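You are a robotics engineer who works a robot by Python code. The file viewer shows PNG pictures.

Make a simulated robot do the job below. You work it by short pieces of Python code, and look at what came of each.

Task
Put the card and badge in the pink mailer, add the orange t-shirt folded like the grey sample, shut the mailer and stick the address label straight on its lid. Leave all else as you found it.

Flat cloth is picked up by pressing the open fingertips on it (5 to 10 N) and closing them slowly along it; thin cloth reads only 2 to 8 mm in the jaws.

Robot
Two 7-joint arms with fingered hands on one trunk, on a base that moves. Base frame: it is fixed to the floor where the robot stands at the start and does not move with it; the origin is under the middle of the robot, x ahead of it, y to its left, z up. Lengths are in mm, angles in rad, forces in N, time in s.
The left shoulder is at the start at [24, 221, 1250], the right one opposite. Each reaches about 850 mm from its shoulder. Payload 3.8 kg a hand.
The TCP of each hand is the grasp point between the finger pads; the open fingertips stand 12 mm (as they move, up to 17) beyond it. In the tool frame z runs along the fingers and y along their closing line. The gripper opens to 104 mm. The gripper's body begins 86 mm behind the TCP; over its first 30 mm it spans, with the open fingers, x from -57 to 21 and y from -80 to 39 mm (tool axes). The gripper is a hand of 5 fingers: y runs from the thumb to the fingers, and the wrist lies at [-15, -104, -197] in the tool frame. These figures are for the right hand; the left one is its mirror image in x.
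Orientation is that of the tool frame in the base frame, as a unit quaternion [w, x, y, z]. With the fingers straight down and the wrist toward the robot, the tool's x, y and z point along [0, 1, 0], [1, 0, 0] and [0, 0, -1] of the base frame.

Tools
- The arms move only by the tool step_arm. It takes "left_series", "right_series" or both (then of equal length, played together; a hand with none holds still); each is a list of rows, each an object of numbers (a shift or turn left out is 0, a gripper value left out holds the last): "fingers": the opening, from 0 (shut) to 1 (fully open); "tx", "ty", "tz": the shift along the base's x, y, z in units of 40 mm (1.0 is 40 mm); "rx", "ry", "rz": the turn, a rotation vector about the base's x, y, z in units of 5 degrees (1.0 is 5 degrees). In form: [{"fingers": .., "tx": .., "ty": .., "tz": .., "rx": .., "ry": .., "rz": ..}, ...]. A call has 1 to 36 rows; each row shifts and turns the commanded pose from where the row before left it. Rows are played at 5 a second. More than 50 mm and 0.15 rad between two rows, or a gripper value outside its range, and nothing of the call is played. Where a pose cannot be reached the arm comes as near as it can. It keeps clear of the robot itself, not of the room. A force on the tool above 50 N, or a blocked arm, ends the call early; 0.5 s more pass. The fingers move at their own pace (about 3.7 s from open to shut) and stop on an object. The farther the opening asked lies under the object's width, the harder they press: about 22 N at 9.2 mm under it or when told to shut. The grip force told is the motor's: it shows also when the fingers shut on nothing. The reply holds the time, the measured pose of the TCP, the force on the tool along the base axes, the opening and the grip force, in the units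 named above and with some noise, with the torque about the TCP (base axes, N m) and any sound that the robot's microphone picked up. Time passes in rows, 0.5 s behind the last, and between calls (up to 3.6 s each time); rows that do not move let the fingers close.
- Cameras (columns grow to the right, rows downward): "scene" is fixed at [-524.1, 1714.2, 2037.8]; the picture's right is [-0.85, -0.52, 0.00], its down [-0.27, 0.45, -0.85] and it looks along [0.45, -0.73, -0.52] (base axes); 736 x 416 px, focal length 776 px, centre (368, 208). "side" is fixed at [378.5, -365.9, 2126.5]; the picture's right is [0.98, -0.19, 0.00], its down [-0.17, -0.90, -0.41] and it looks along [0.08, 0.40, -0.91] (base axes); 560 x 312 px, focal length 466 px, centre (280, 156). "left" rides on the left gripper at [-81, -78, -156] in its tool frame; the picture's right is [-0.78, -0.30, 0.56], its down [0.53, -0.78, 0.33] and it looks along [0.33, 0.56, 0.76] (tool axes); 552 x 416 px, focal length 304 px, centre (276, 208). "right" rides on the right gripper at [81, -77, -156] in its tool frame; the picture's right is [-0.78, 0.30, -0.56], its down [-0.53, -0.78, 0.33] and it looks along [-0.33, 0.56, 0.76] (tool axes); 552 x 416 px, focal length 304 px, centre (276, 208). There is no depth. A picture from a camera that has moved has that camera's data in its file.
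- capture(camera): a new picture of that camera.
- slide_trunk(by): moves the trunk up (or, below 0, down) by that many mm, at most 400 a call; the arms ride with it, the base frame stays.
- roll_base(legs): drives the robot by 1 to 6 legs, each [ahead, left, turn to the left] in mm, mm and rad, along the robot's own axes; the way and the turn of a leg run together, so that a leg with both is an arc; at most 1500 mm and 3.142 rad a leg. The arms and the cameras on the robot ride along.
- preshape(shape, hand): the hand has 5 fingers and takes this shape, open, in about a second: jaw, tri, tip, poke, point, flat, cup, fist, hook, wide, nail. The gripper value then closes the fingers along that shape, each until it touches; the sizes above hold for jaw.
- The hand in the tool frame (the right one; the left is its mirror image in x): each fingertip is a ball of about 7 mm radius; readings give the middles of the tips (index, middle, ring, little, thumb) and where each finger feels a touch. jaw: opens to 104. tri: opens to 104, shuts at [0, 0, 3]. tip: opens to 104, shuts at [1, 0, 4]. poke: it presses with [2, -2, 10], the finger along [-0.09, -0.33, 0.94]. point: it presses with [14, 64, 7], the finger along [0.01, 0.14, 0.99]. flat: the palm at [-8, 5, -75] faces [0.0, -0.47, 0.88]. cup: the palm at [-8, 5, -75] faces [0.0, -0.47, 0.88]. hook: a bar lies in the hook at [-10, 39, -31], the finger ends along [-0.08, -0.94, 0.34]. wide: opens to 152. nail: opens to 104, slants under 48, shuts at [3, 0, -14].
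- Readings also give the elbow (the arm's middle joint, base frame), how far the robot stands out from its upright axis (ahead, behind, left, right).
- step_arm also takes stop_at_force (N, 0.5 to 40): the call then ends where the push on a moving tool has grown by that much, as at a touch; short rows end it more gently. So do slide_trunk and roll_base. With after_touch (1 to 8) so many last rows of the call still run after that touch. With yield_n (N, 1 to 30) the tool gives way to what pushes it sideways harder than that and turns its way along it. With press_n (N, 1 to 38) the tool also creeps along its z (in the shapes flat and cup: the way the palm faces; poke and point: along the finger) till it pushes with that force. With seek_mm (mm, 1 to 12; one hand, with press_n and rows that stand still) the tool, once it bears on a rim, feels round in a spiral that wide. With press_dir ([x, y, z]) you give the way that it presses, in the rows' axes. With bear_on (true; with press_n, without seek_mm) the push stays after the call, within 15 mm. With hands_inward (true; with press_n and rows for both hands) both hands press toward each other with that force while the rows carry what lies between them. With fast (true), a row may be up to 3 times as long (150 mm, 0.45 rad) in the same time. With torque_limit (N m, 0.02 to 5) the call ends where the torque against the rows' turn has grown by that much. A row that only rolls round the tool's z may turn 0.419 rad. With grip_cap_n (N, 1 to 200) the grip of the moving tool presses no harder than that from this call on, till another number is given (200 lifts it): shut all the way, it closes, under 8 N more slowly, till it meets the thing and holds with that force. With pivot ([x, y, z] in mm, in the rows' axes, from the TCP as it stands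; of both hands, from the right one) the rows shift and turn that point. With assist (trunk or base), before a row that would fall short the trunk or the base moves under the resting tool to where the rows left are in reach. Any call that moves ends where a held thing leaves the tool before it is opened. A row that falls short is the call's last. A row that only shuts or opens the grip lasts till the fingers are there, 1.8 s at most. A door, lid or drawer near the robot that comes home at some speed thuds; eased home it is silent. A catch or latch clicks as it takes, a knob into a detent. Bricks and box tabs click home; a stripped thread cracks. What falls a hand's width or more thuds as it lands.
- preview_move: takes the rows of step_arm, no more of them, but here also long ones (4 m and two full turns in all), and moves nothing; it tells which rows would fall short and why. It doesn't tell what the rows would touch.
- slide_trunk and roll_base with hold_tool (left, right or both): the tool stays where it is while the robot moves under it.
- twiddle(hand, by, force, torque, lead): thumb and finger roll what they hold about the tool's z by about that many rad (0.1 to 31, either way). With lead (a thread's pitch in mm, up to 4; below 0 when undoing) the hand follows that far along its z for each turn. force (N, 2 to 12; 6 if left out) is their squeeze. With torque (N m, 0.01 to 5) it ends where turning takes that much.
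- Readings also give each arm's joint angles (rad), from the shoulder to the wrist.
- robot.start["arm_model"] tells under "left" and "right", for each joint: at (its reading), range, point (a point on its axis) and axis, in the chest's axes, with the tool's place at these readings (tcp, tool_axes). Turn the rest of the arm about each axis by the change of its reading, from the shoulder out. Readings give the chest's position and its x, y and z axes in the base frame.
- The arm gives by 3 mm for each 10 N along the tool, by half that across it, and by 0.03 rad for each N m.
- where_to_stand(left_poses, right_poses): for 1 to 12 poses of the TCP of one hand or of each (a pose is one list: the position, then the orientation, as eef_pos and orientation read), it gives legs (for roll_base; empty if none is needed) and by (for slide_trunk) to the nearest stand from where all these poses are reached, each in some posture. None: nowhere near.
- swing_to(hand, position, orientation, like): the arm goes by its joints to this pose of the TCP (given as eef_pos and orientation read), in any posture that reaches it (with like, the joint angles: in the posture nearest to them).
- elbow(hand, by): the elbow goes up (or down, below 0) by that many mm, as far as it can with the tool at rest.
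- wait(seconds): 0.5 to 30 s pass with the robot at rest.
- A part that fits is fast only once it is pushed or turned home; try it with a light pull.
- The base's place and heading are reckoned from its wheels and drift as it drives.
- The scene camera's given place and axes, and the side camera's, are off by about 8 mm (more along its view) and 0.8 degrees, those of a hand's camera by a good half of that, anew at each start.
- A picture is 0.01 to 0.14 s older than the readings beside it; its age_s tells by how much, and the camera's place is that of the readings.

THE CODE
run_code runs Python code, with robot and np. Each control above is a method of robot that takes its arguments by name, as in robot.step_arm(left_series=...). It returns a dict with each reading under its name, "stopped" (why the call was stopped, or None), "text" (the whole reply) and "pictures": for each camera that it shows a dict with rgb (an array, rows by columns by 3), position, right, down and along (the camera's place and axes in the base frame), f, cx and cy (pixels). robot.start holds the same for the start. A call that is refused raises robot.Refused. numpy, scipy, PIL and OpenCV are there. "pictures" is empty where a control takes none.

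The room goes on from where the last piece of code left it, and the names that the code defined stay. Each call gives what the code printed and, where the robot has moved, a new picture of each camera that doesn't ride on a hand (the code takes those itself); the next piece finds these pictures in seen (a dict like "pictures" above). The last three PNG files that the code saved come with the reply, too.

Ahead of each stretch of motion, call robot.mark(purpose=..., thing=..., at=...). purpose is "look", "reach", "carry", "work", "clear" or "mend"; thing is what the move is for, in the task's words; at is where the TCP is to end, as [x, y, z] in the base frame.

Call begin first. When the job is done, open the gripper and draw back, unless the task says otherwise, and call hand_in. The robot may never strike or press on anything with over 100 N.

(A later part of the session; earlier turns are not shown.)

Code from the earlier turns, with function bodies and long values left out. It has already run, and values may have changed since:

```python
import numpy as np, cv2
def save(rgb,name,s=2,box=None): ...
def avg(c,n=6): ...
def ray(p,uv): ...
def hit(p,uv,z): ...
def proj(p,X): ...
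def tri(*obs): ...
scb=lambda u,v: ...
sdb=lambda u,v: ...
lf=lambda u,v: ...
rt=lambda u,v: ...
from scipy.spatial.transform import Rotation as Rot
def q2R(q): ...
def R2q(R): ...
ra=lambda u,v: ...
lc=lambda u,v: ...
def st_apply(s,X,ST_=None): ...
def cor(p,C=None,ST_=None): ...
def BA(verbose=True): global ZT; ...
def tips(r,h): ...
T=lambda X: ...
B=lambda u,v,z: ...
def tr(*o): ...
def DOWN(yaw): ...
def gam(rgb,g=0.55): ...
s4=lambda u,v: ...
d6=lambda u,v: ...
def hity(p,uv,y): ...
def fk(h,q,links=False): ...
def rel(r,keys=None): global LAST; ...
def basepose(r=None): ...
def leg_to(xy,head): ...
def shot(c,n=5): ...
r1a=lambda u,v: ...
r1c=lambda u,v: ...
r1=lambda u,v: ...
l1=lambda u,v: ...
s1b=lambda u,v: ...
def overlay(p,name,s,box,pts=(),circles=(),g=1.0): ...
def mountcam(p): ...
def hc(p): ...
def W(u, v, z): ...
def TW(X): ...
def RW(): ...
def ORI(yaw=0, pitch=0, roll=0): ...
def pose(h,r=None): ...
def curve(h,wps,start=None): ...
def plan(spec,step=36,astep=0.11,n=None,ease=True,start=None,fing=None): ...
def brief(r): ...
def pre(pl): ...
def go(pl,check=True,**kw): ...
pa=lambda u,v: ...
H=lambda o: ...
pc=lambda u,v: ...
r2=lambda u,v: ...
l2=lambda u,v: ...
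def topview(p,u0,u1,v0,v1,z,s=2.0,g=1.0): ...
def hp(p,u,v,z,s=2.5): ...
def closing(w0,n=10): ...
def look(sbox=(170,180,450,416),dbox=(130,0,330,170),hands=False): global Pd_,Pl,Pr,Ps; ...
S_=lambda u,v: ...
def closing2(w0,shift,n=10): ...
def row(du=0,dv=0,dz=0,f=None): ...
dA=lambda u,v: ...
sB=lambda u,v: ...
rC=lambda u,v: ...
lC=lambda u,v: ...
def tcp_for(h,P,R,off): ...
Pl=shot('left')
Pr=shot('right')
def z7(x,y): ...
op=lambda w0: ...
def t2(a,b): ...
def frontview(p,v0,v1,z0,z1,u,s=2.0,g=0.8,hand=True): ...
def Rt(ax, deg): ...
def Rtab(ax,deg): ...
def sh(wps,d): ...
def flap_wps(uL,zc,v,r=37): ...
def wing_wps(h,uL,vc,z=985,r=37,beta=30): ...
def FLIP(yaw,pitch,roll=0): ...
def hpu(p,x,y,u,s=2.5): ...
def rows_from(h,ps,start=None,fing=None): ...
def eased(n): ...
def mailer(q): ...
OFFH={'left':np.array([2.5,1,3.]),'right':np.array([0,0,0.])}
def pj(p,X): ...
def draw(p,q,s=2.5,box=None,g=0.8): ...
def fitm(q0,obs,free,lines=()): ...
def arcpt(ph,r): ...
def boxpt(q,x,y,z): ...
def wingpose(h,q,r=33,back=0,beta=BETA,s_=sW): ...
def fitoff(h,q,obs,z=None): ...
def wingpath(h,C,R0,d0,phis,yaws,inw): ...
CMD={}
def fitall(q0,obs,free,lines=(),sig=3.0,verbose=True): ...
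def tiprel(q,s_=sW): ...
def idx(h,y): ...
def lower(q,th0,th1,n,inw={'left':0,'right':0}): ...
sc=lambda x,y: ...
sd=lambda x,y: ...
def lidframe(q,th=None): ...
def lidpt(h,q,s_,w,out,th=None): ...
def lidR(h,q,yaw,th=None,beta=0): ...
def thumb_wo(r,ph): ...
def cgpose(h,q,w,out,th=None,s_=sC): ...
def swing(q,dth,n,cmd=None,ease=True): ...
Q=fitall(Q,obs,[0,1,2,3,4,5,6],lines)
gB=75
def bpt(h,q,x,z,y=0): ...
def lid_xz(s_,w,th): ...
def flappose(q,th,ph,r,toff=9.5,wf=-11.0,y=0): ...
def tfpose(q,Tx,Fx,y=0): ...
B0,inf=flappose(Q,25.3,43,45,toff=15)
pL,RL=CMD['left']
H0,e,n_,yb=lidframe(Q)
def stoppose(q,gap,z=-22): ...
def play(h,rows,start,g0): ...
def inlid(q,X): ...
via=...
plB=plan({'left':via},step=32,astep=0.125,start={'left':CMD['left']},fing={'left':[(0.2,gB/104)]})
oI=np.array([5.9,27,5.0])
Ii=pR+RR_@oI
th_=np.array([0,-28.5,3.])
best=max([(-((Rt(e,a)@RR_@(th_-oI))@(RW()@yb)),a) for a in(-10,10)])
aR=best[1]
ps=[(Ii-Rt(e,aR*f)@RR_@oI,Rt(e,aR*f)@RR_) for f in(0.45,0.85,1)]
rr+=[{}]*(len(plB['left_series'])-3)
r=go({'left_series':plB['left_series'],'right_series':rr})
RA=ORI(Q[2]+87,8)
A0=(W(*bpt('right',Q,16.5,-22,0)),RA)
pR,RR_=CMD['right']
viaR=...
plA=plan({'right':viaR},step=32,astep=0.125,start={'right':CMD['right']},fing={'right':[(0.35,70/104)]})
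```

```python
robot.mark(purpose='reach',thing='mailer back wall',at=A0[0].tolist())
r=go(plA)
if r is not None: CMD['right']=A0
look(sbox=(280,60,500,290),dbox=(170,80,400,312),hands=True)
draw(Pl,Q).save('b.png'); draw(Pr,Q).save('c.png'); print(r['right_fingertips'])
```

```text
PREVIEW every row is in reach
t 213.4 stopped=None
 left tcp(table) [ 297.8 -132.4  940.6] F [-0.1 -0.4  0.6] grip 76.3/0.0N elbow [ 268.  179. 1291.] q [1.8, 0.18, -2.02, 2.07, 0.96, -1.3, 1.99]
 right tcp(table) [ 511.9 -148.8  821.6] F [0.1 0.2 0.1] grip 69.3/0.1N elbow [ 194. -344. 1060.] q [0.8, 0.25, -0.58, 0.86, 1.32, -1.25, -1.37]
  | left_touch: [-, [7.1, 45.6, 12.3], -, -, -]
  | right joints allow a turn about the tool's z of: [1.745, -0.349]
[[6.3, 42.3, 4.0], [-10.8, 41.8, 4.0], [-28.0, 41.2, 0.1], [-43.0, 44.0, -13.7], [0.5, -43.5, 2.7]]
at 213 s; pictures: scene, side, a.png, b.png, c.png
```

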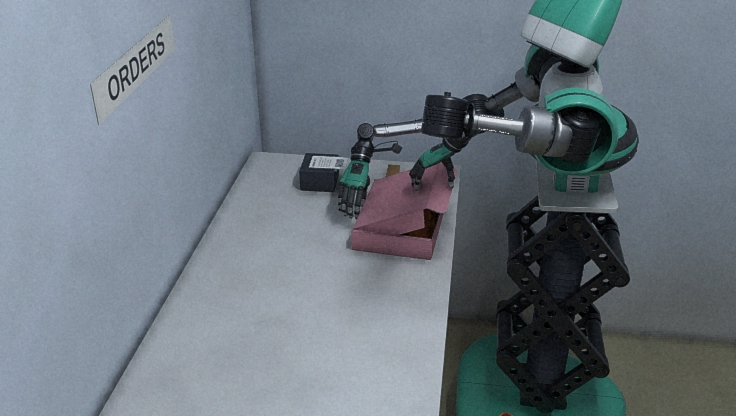

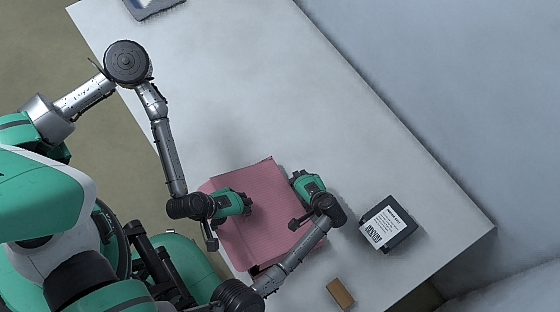

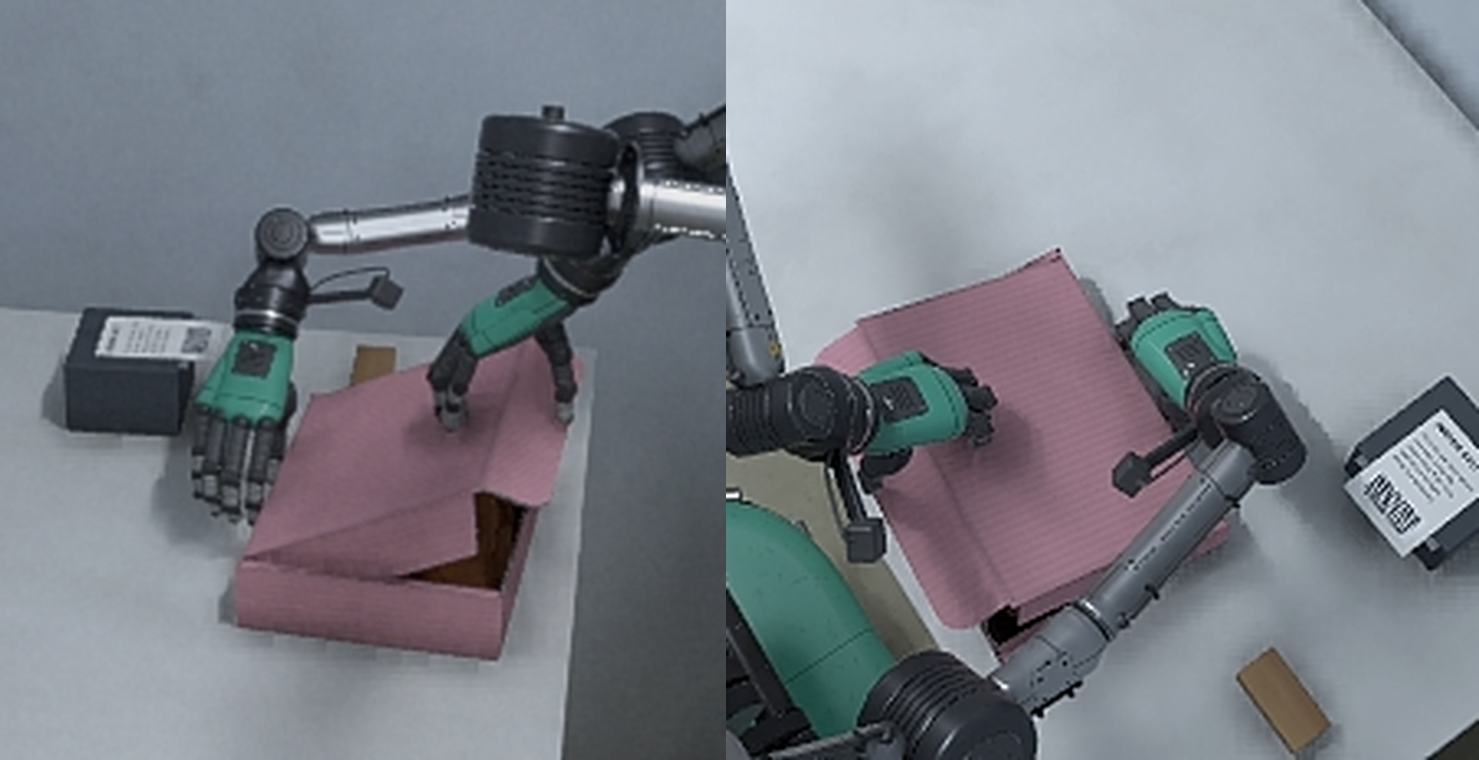

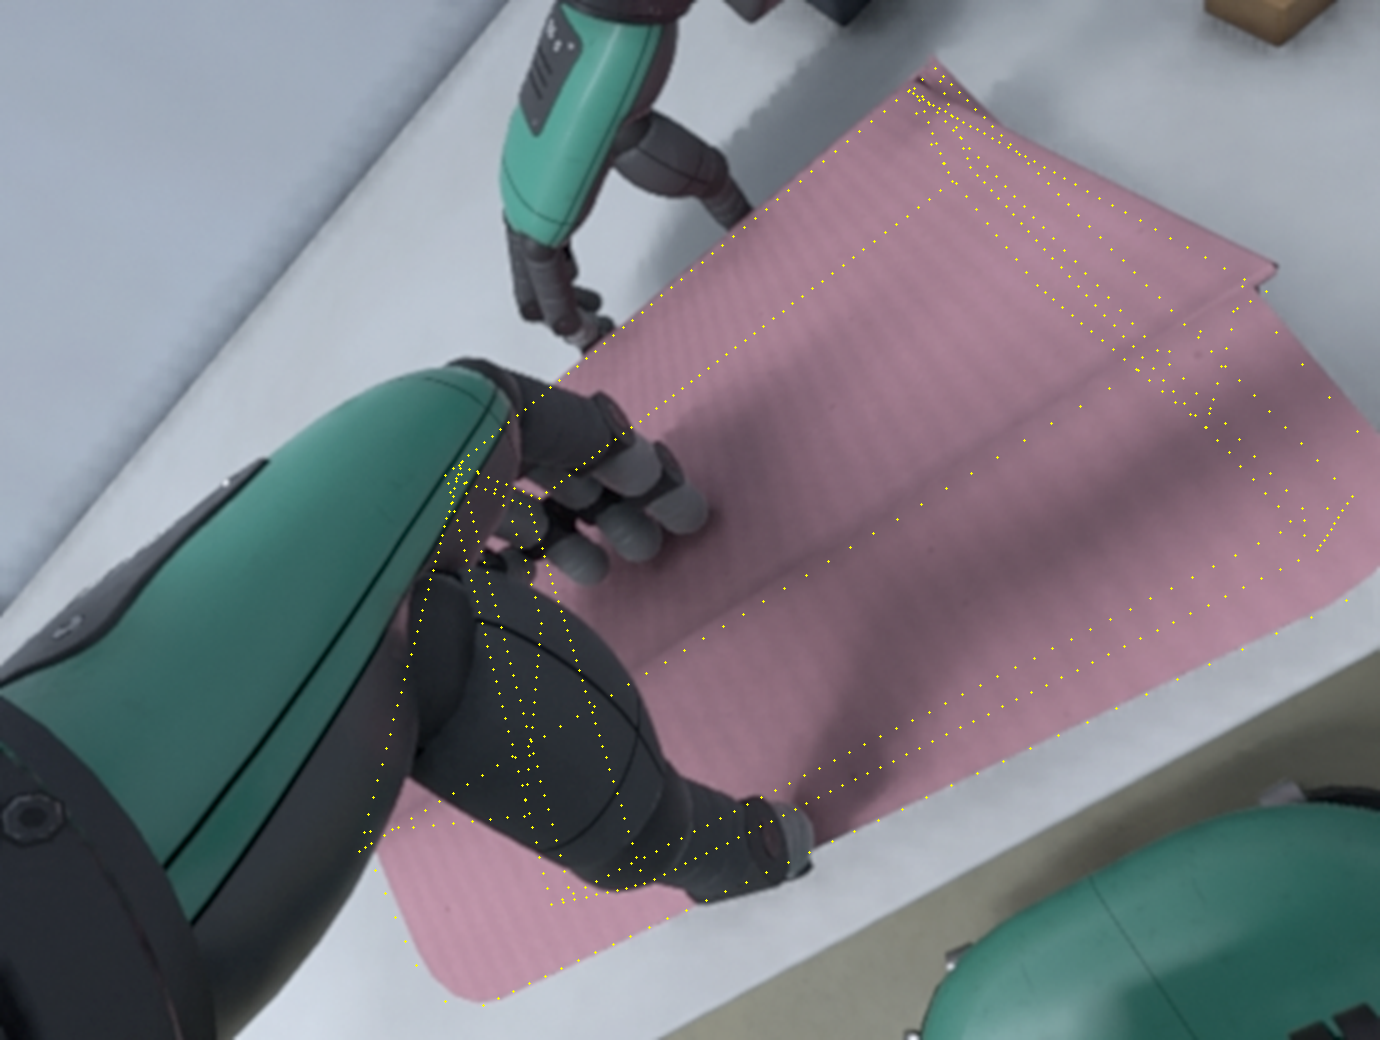

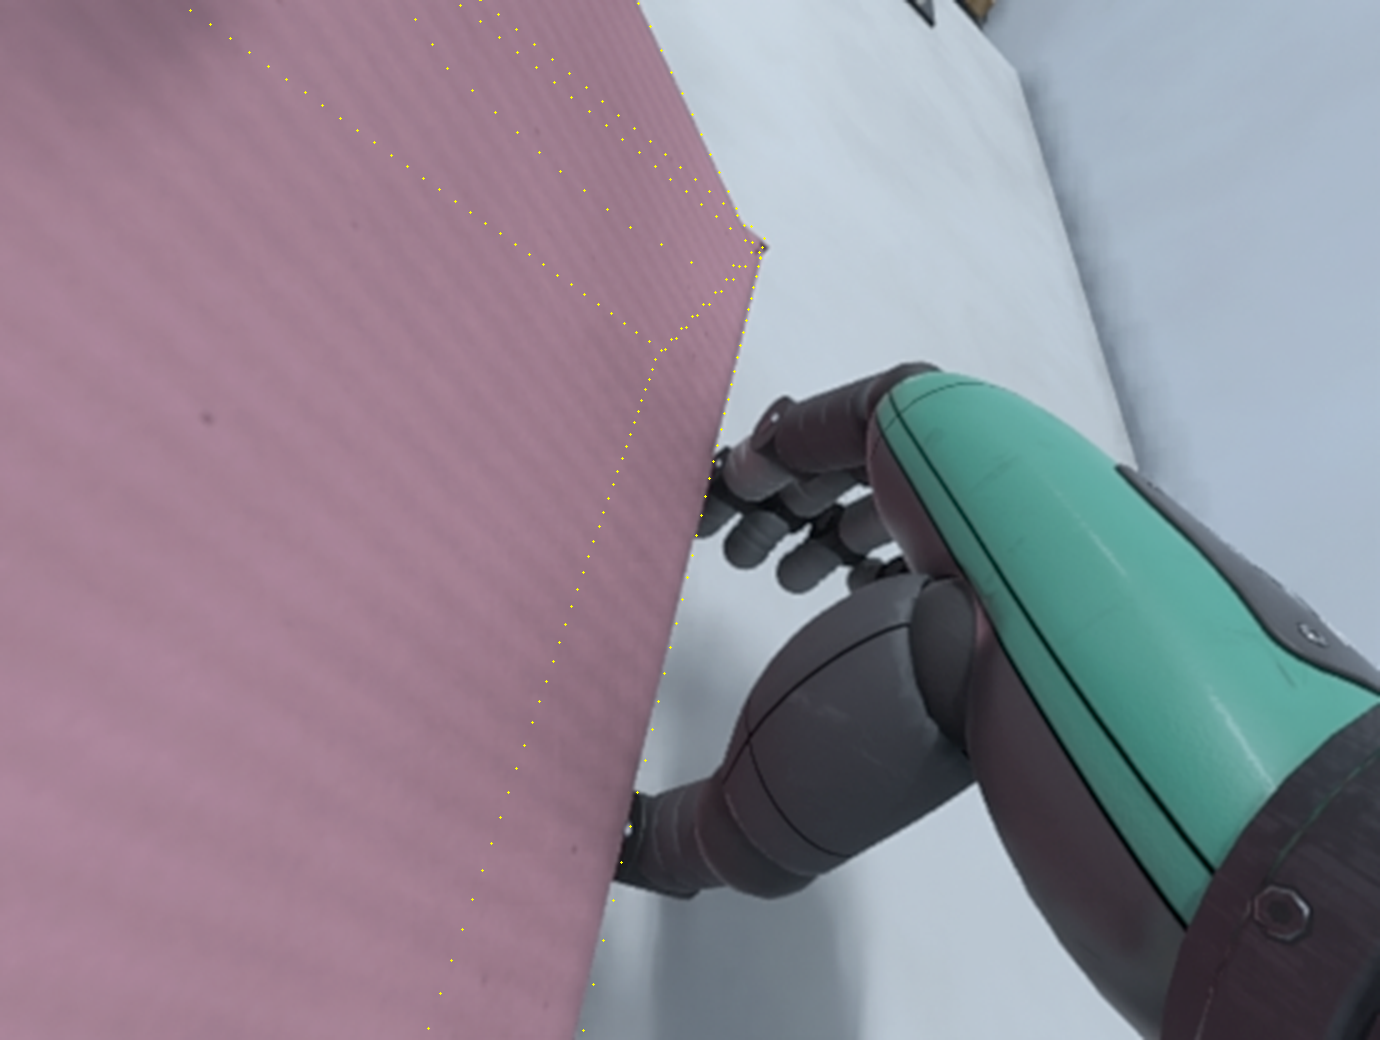

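```python
def qsh(q,d): q=q.copy(); q[:2]+=(Rtab([0,0,1],q[2])@[d,0,0])[:2]; return q
ps=[flappose(Q,25.2,43,45,toff=11)[0]]
for f in(0.1,0.24,0.39,0.54,0.68,0.8,0.9,0.97,1.0):
    ps.append(flappose(qsh(Q,6*np.clip((f-0.15)/0.6,0,1)),25.2-6*f,43+61*f,45-8*f)[0])
robot.mark(purpose='work',thing='mailer lid tuck flap',at=ps[-1][0].tolist())
r=go({'left_series':rows_from('left',ps,start=CMD['left'])})
if r is not None: CMD['left']=ps[-1]
look(sbox=(300,110,480,280),dbox=(170,130,380,312),hands=True)
Q=qsh(Q,4); Q[3]=19.2; Q[4]=104; Q[5]=Q[6]=90
draw(Pl,Q).save('b.png'); draw(Pr,Q).save('c.png'); print(r['left_fingertips'])
```

```text
PREVIEW every row is in reach
t 215.8 stopped=None
 left tcp(table) [ 324.8 -135.   898.5] F [-6.9  0.7  2.6] grip 75.2/0.0N elbow [ 266.  181. 1192.] q [1.47, 0.18, -2.04, 2.04, 0.36, -1.57, 2.04]
 right tcp(table) [ 513.  -149.4  822.3] F [ 4.6 -0.6  0.3] grip 73.8/8.3N elbow [ 195. -346. 1058.] q [0.81, 0.25, -0.58, 0.87, 1.32, -1.25, -1.36]
  | left_touch: [[-7.3, 41.3, 9.3], [7.9, 45.2, 12.1], -, -, [-0.1, -43.9, 6.4]]
  | right_touch: [[13.1, 46.5, -13.4], -, -, -, [7.7, -47.1, -23.2]]
  | left joints allow a turn about the tool's z of: [6.283, -1.222]
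[[-6.4, 44.8, 3.9], [11.1, 44.6, 3.4], [27.7, 45.7, -0.7], [42.4, 46.0, -13.8], [0.0, -47.8, 2.5]]
at 216 s; pictures: scene, side, a.png, b.png, c.png
```

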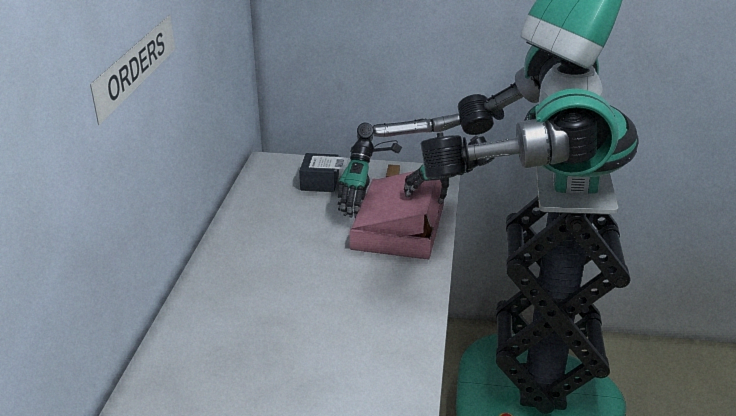

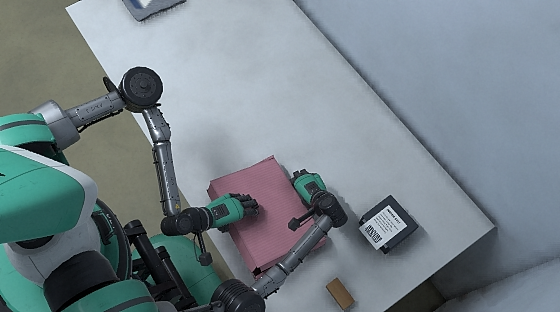

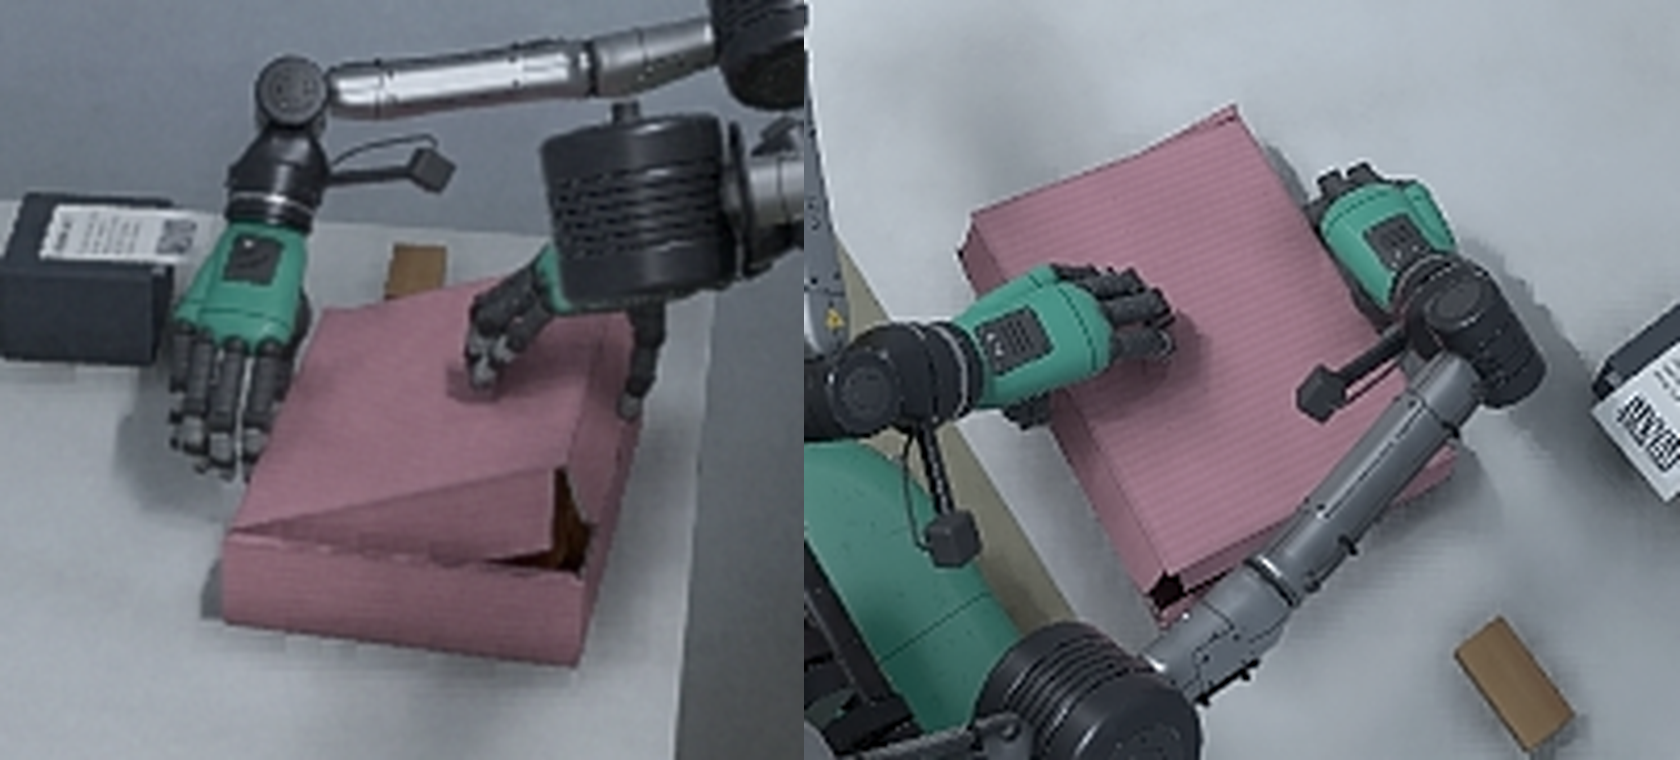

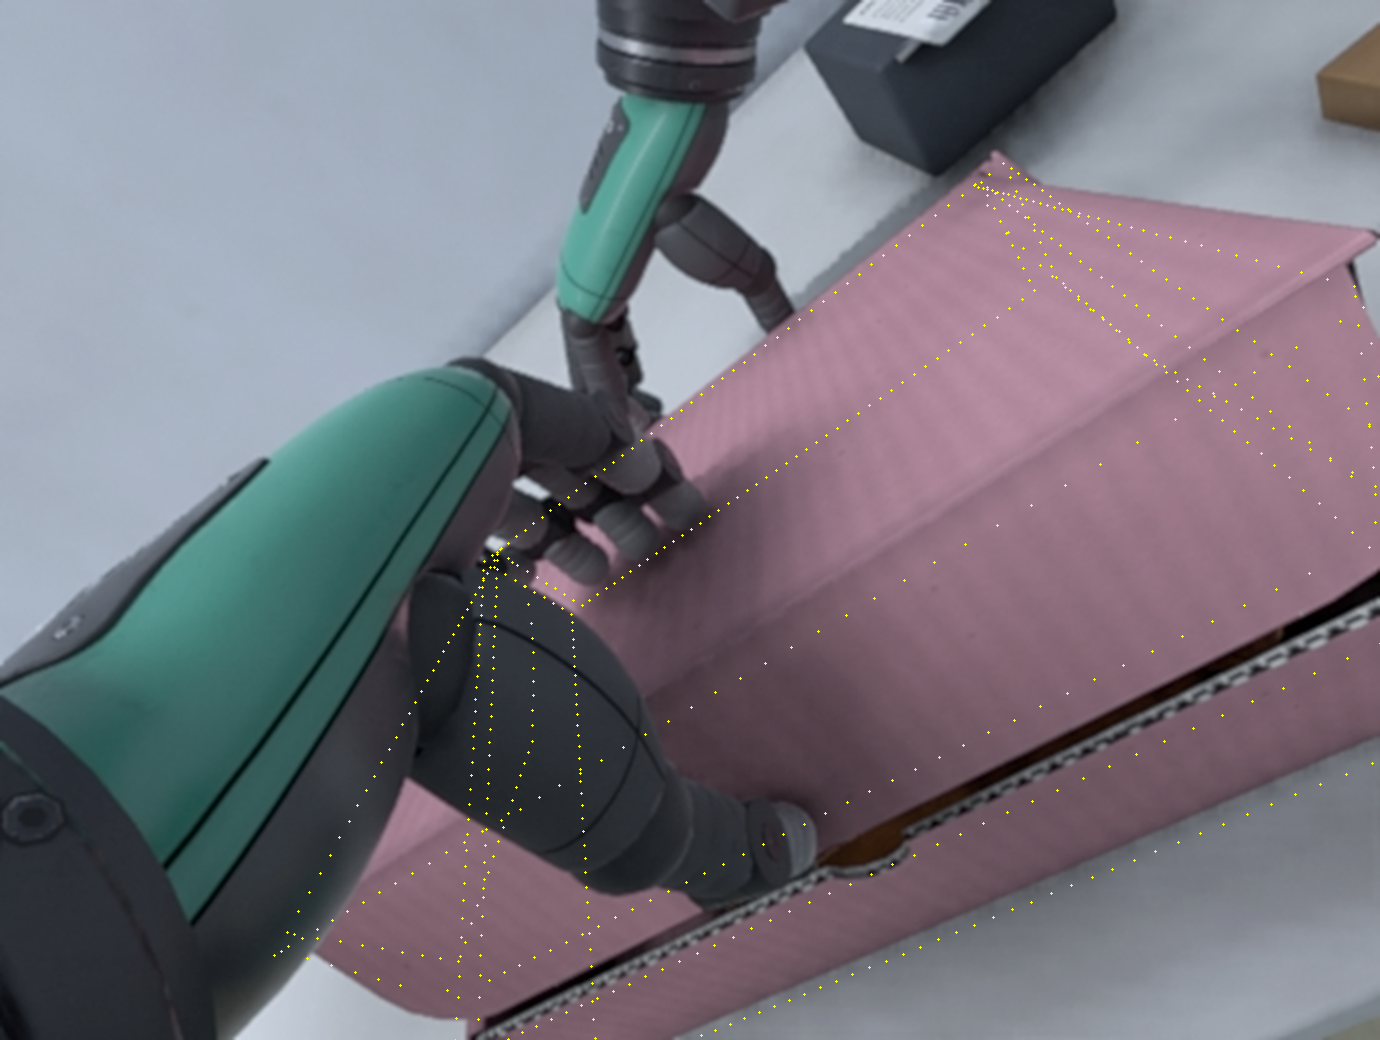

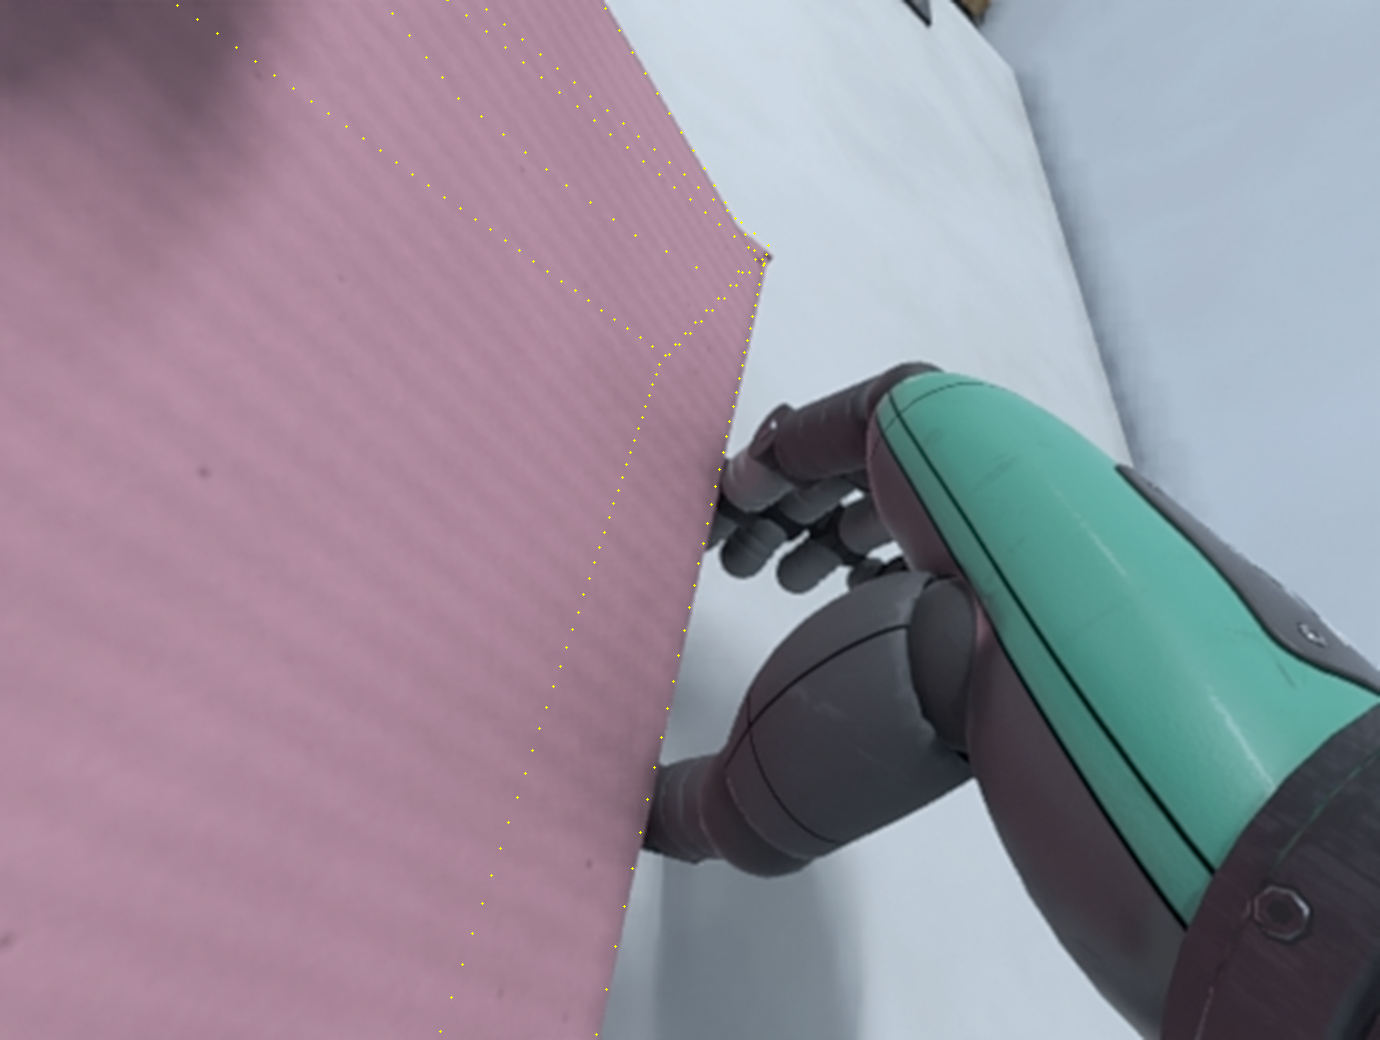

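```python
_mailer=mailer
def mailer(q):
    P=_mailer(q); H0,e,n,y=lidframe(q); a=np.radians(q[4]); m=e*np.sin(a)-n*np.cos(a); t=3.0
    for s in 'LR':
        P['fo'+s]=P['f'+s+'3']+t*m; P['co'+s]=P['c'+s]+t*(m-n)/np.linalg.norm(m-n); P['ho'+s]=P['h'+s]-t*n
        P['Nw'+s]=P['N'+s+'t']+Rtab([0,0,1],q[2])@[3.5,0,0]
    return P
sc=lambda x,y:(300+x/4.47,110+y/4.47); sd=lambda x,y:(170+(x-804)/4.176,130+y/4.176)
obs=[(Pl,'coR',(1373,236),2.5),(Pl,'FRt',(996,153),2.5),(Pr,'FLt',(770,257),2.5),
     (Ps,'FLb',sc(222,622),1),(Ps,'FLt',sc(224,533),1),(Ps,'NLb',sc(577,667),1),(Ps,'NLt',sc(582,574),1),(Ps,'coL',sc(567,466),1),(Pd_,'FLt',sd(1234,104),1),(Pd_,'coL',sd(973,213),1),(Pd_,'NRt',sd(1160,626),1),(Pd_,'NLt',sd(958,250),1)]
lines=[(Pl,('foL','foR'),(1200,652),2.5),(Pl,('foL','foR'),(900,820),2.5),(Pl,('foL','foR'),(600,964),2.5),(Pl,('NLt','NRt'),(1300,655),2.5),(Pl,('NLt','NRt'),(1000,800),2.5),(Pl,('NLt','NRt'),(600,985),2.5),
       (Pl,('NLb','NRb'),(1300,767),2.5),(Pl,('NLb','NRb'),(750,1005),2.5),(Pl,('coL','coR'),(1000,478),2.5),(Pl,('coL','coR'),(700,660),2.5),(Pl,('hoL','hoR'),(850,274),2.5),(Pr,('hoL','hoR'),(640,865),2.5)]
Q=fitall(Q,obs,[0,1,2,3,4],lines)
P=mailer(Q); H0=lidframe(Q)[0]; Rb=Rtab([0,0,1],Q[2]); print('flap outer edge',((P['foL']-H0)@Rb).round(1),'wall inner',((P['NwL']-H0)@Rb).round(1), 'radius',np.linalg.norm(((P['foL']-H0)@Rb)[[0,2]]))
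tiprel(Q); print(TW(pose('left')[0])-TW(CMD['left'][0]))
draw(Pl,Q,3.6,(180,40,552,416)).save('b.png'); draw(Ps,Q,9,(335,165,455,270)).save('a.png')
```

```text
q [ 502.3 -146.9   -3.9   20.    90.8   90.    90. ] off [ 2.5 -1.9  4.8] [-0.7 -0.7 -5.4]
res [ 0.3  1.1  1.4  1.  -2.4 -0.6  0.9  0.9  0.3  1.9  0.   0.1 -0.2  2.  -1.1 -2.7 -0.3 -0.2 -0.3  0.4  3.4  1.   0.1  0.1 -4.5  1.2  1.  -0.   1.1  0.4 -1.7
  0.3  0.8 -0.3  3.1  1.4]
flap outer edge [-226.6  116.5   22.9] wall inner [-219.   150.5    0. ] radius 227.74441999768374
left (s,w,out) [[147.3, -6.3, -142.8], [147.6, -6.8, -125.3], [148.8, -10.9, -108.7], [155.8, -22.1, -94.1], [224.6, 44.5, -135.3]]
right (s,w,out) [[-12.3, 11.7, -179.3], [-28.3, 6.0, -177.9], [-43.1, -3.4, -175.8], [-52.5, -21.7, -175.9], [-18.4, 20.6, -93.6]]
[-2.9  0.1  0.7]
at 216 s; pictures: b.png, a.png
```

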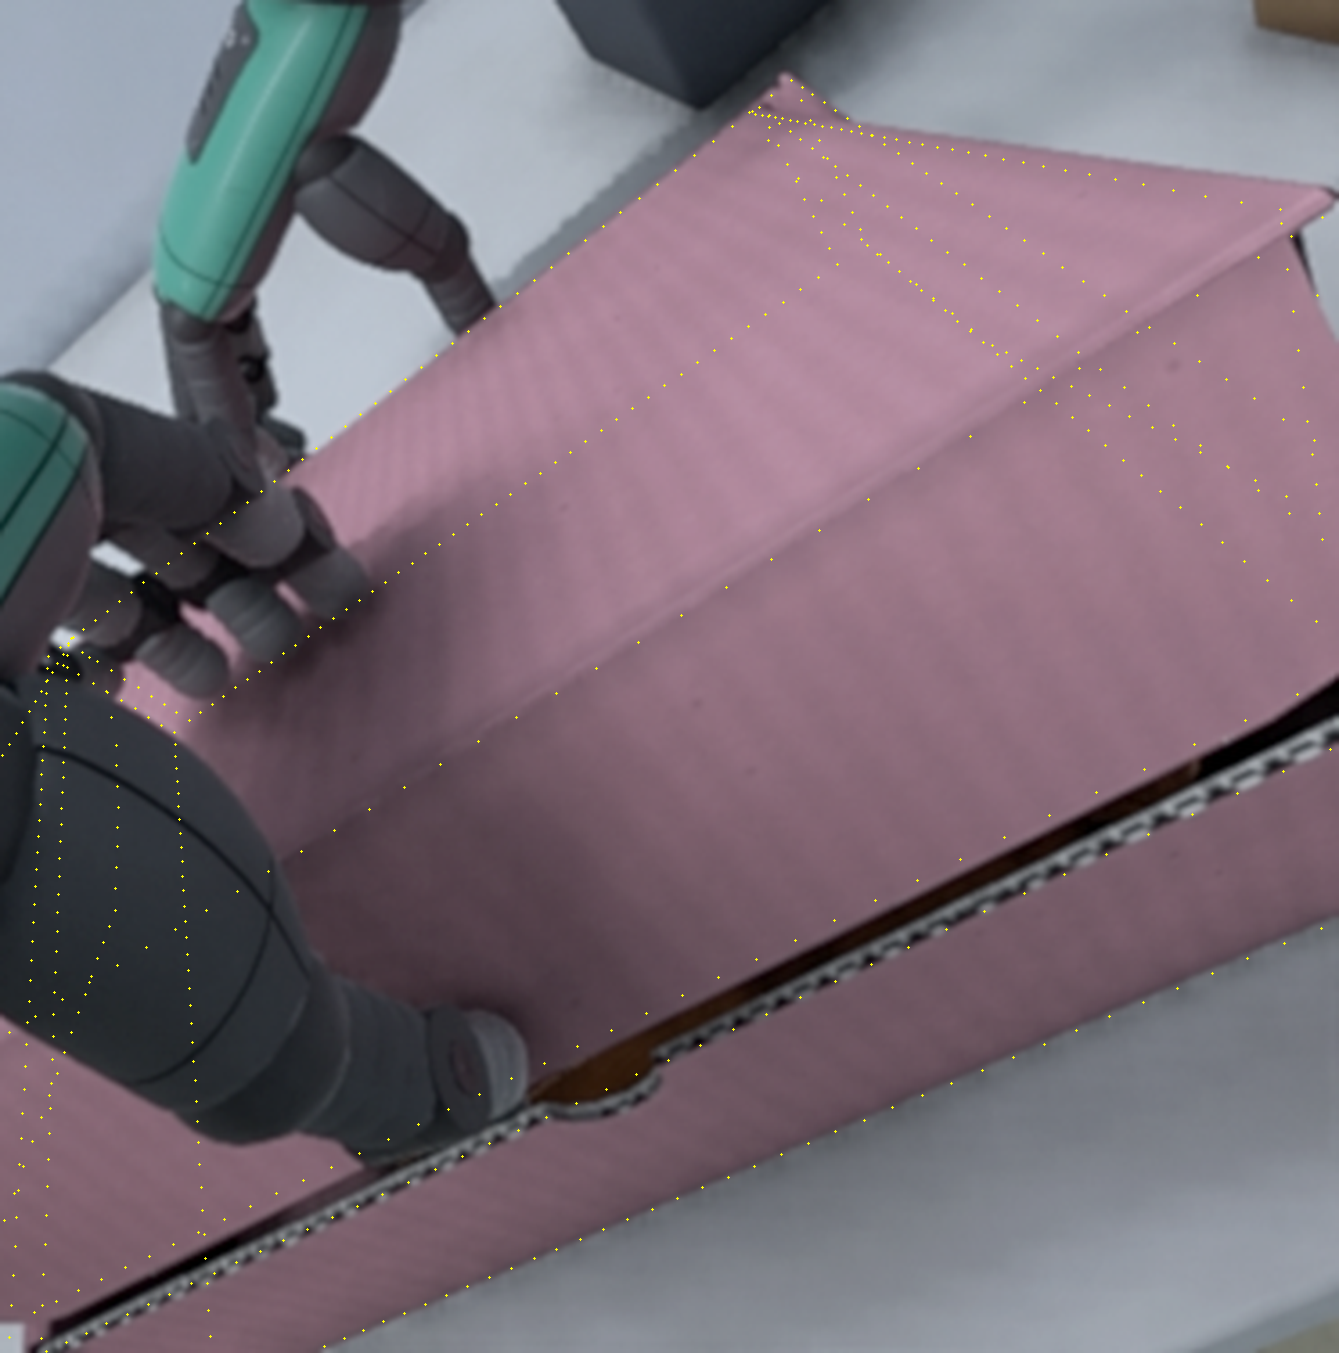

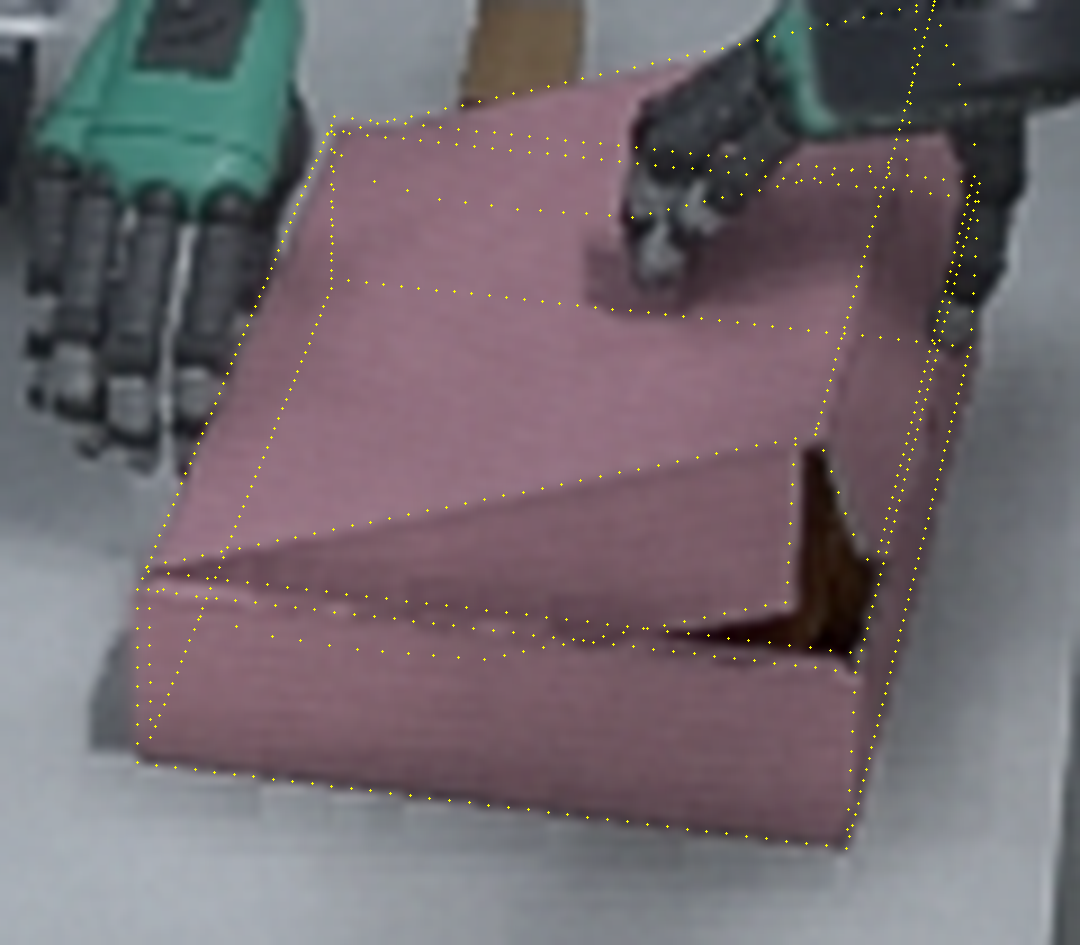

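```python
H0,e,n_,yb=lidframe(Q); p0,R0=CMD['left']; Hn=H0+OFFH['left']; I0=TW(p0); ps=[]
for f,g in[(0.2,0),(0.55,0.15),(0.85,0.5),(1,0.85),(1,1)]:
    ps.append((W(*(Hn+Rtab(yb,-3.2*g)@(I0-Hn-11.5*f*e))),Rt(yb,-3.2*g)@R0))
robot.mark(purpose='work',thing='mailer lid tuck flap',at=ps[-1][0].tolist())
r=go({'left_series':rows_from('left',ps,start=CMD['left'])})
if r is not None: CMD['left']=ps[-1]
look(sbox=(300,110,480,280),dbox=(170,130,380,312),hands=True)
Q[3]=16.8; Q[4]=104; tiprel(Q)
draw(Pl,Q,3.6,(180,40,552,416)).save('b.png'); save(gam(Pl['rgb'],0.7),'c.png',5,(280,200,552,416)); print(r['left_fingertips'])
```

```text
PREVIEW every row is in reach
t 217.8 stopped=None
 left tcp(table) [ 333.5 -135.6  885.2] F [-5.6  0.2  3.3] grip 75.6/3.0N elbow [ 257.  187. 1163.] q [1.36, 0.2, -2.03, 1.99, 0.21, -1.59, 2.0]
 right tcp(table) [ 513.  -149.2  822.6] F [ 4.8 -0.3  0. ] grip 69.6/0.0N elbow [ 195. -345. 1058.] q [0.81, 0.25, -0.58, 0.87, 1.32, -1.25, -1.36]
  | left_touch: [[-5.7, 39.7, 8.7], [8.8, 44.0, 11.6], -, -, [-0.3, -38.7, 4.7]]
  | right_touch: [[12.0, 44.2, -12.8], -, -, -, [7.5, -45.3, -24.1]]
  | left joints allow a turn about the tool's z of: [6.283, -1.222]
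left (s,w,out) [[136.5, -6.0, -141.8], [136.3, -5.9, -126.1], [138.7, -9.7, -108.0], [144.6, -21.5, -94.4], [210.3, 42.5, -135.1]]
right (s,w,out) [[-12.2, 12.5, -177.1], [-28.0, 7.6, -176.7], [-43.1, -1.3, -176.0], [-53.5, -19.0, -176.1], [-17.7, 21.0, -97.4]]
[[-5.7, 43.8, 4.1], [10.0, 43.8, 4.3], [28.1, 43.8, -0.2], [41.8, 45.5, -13.3], [0.3, -44.5, 2.5]]
at 218 s; pictures: scene, side, a.png, b.png, c.png
```

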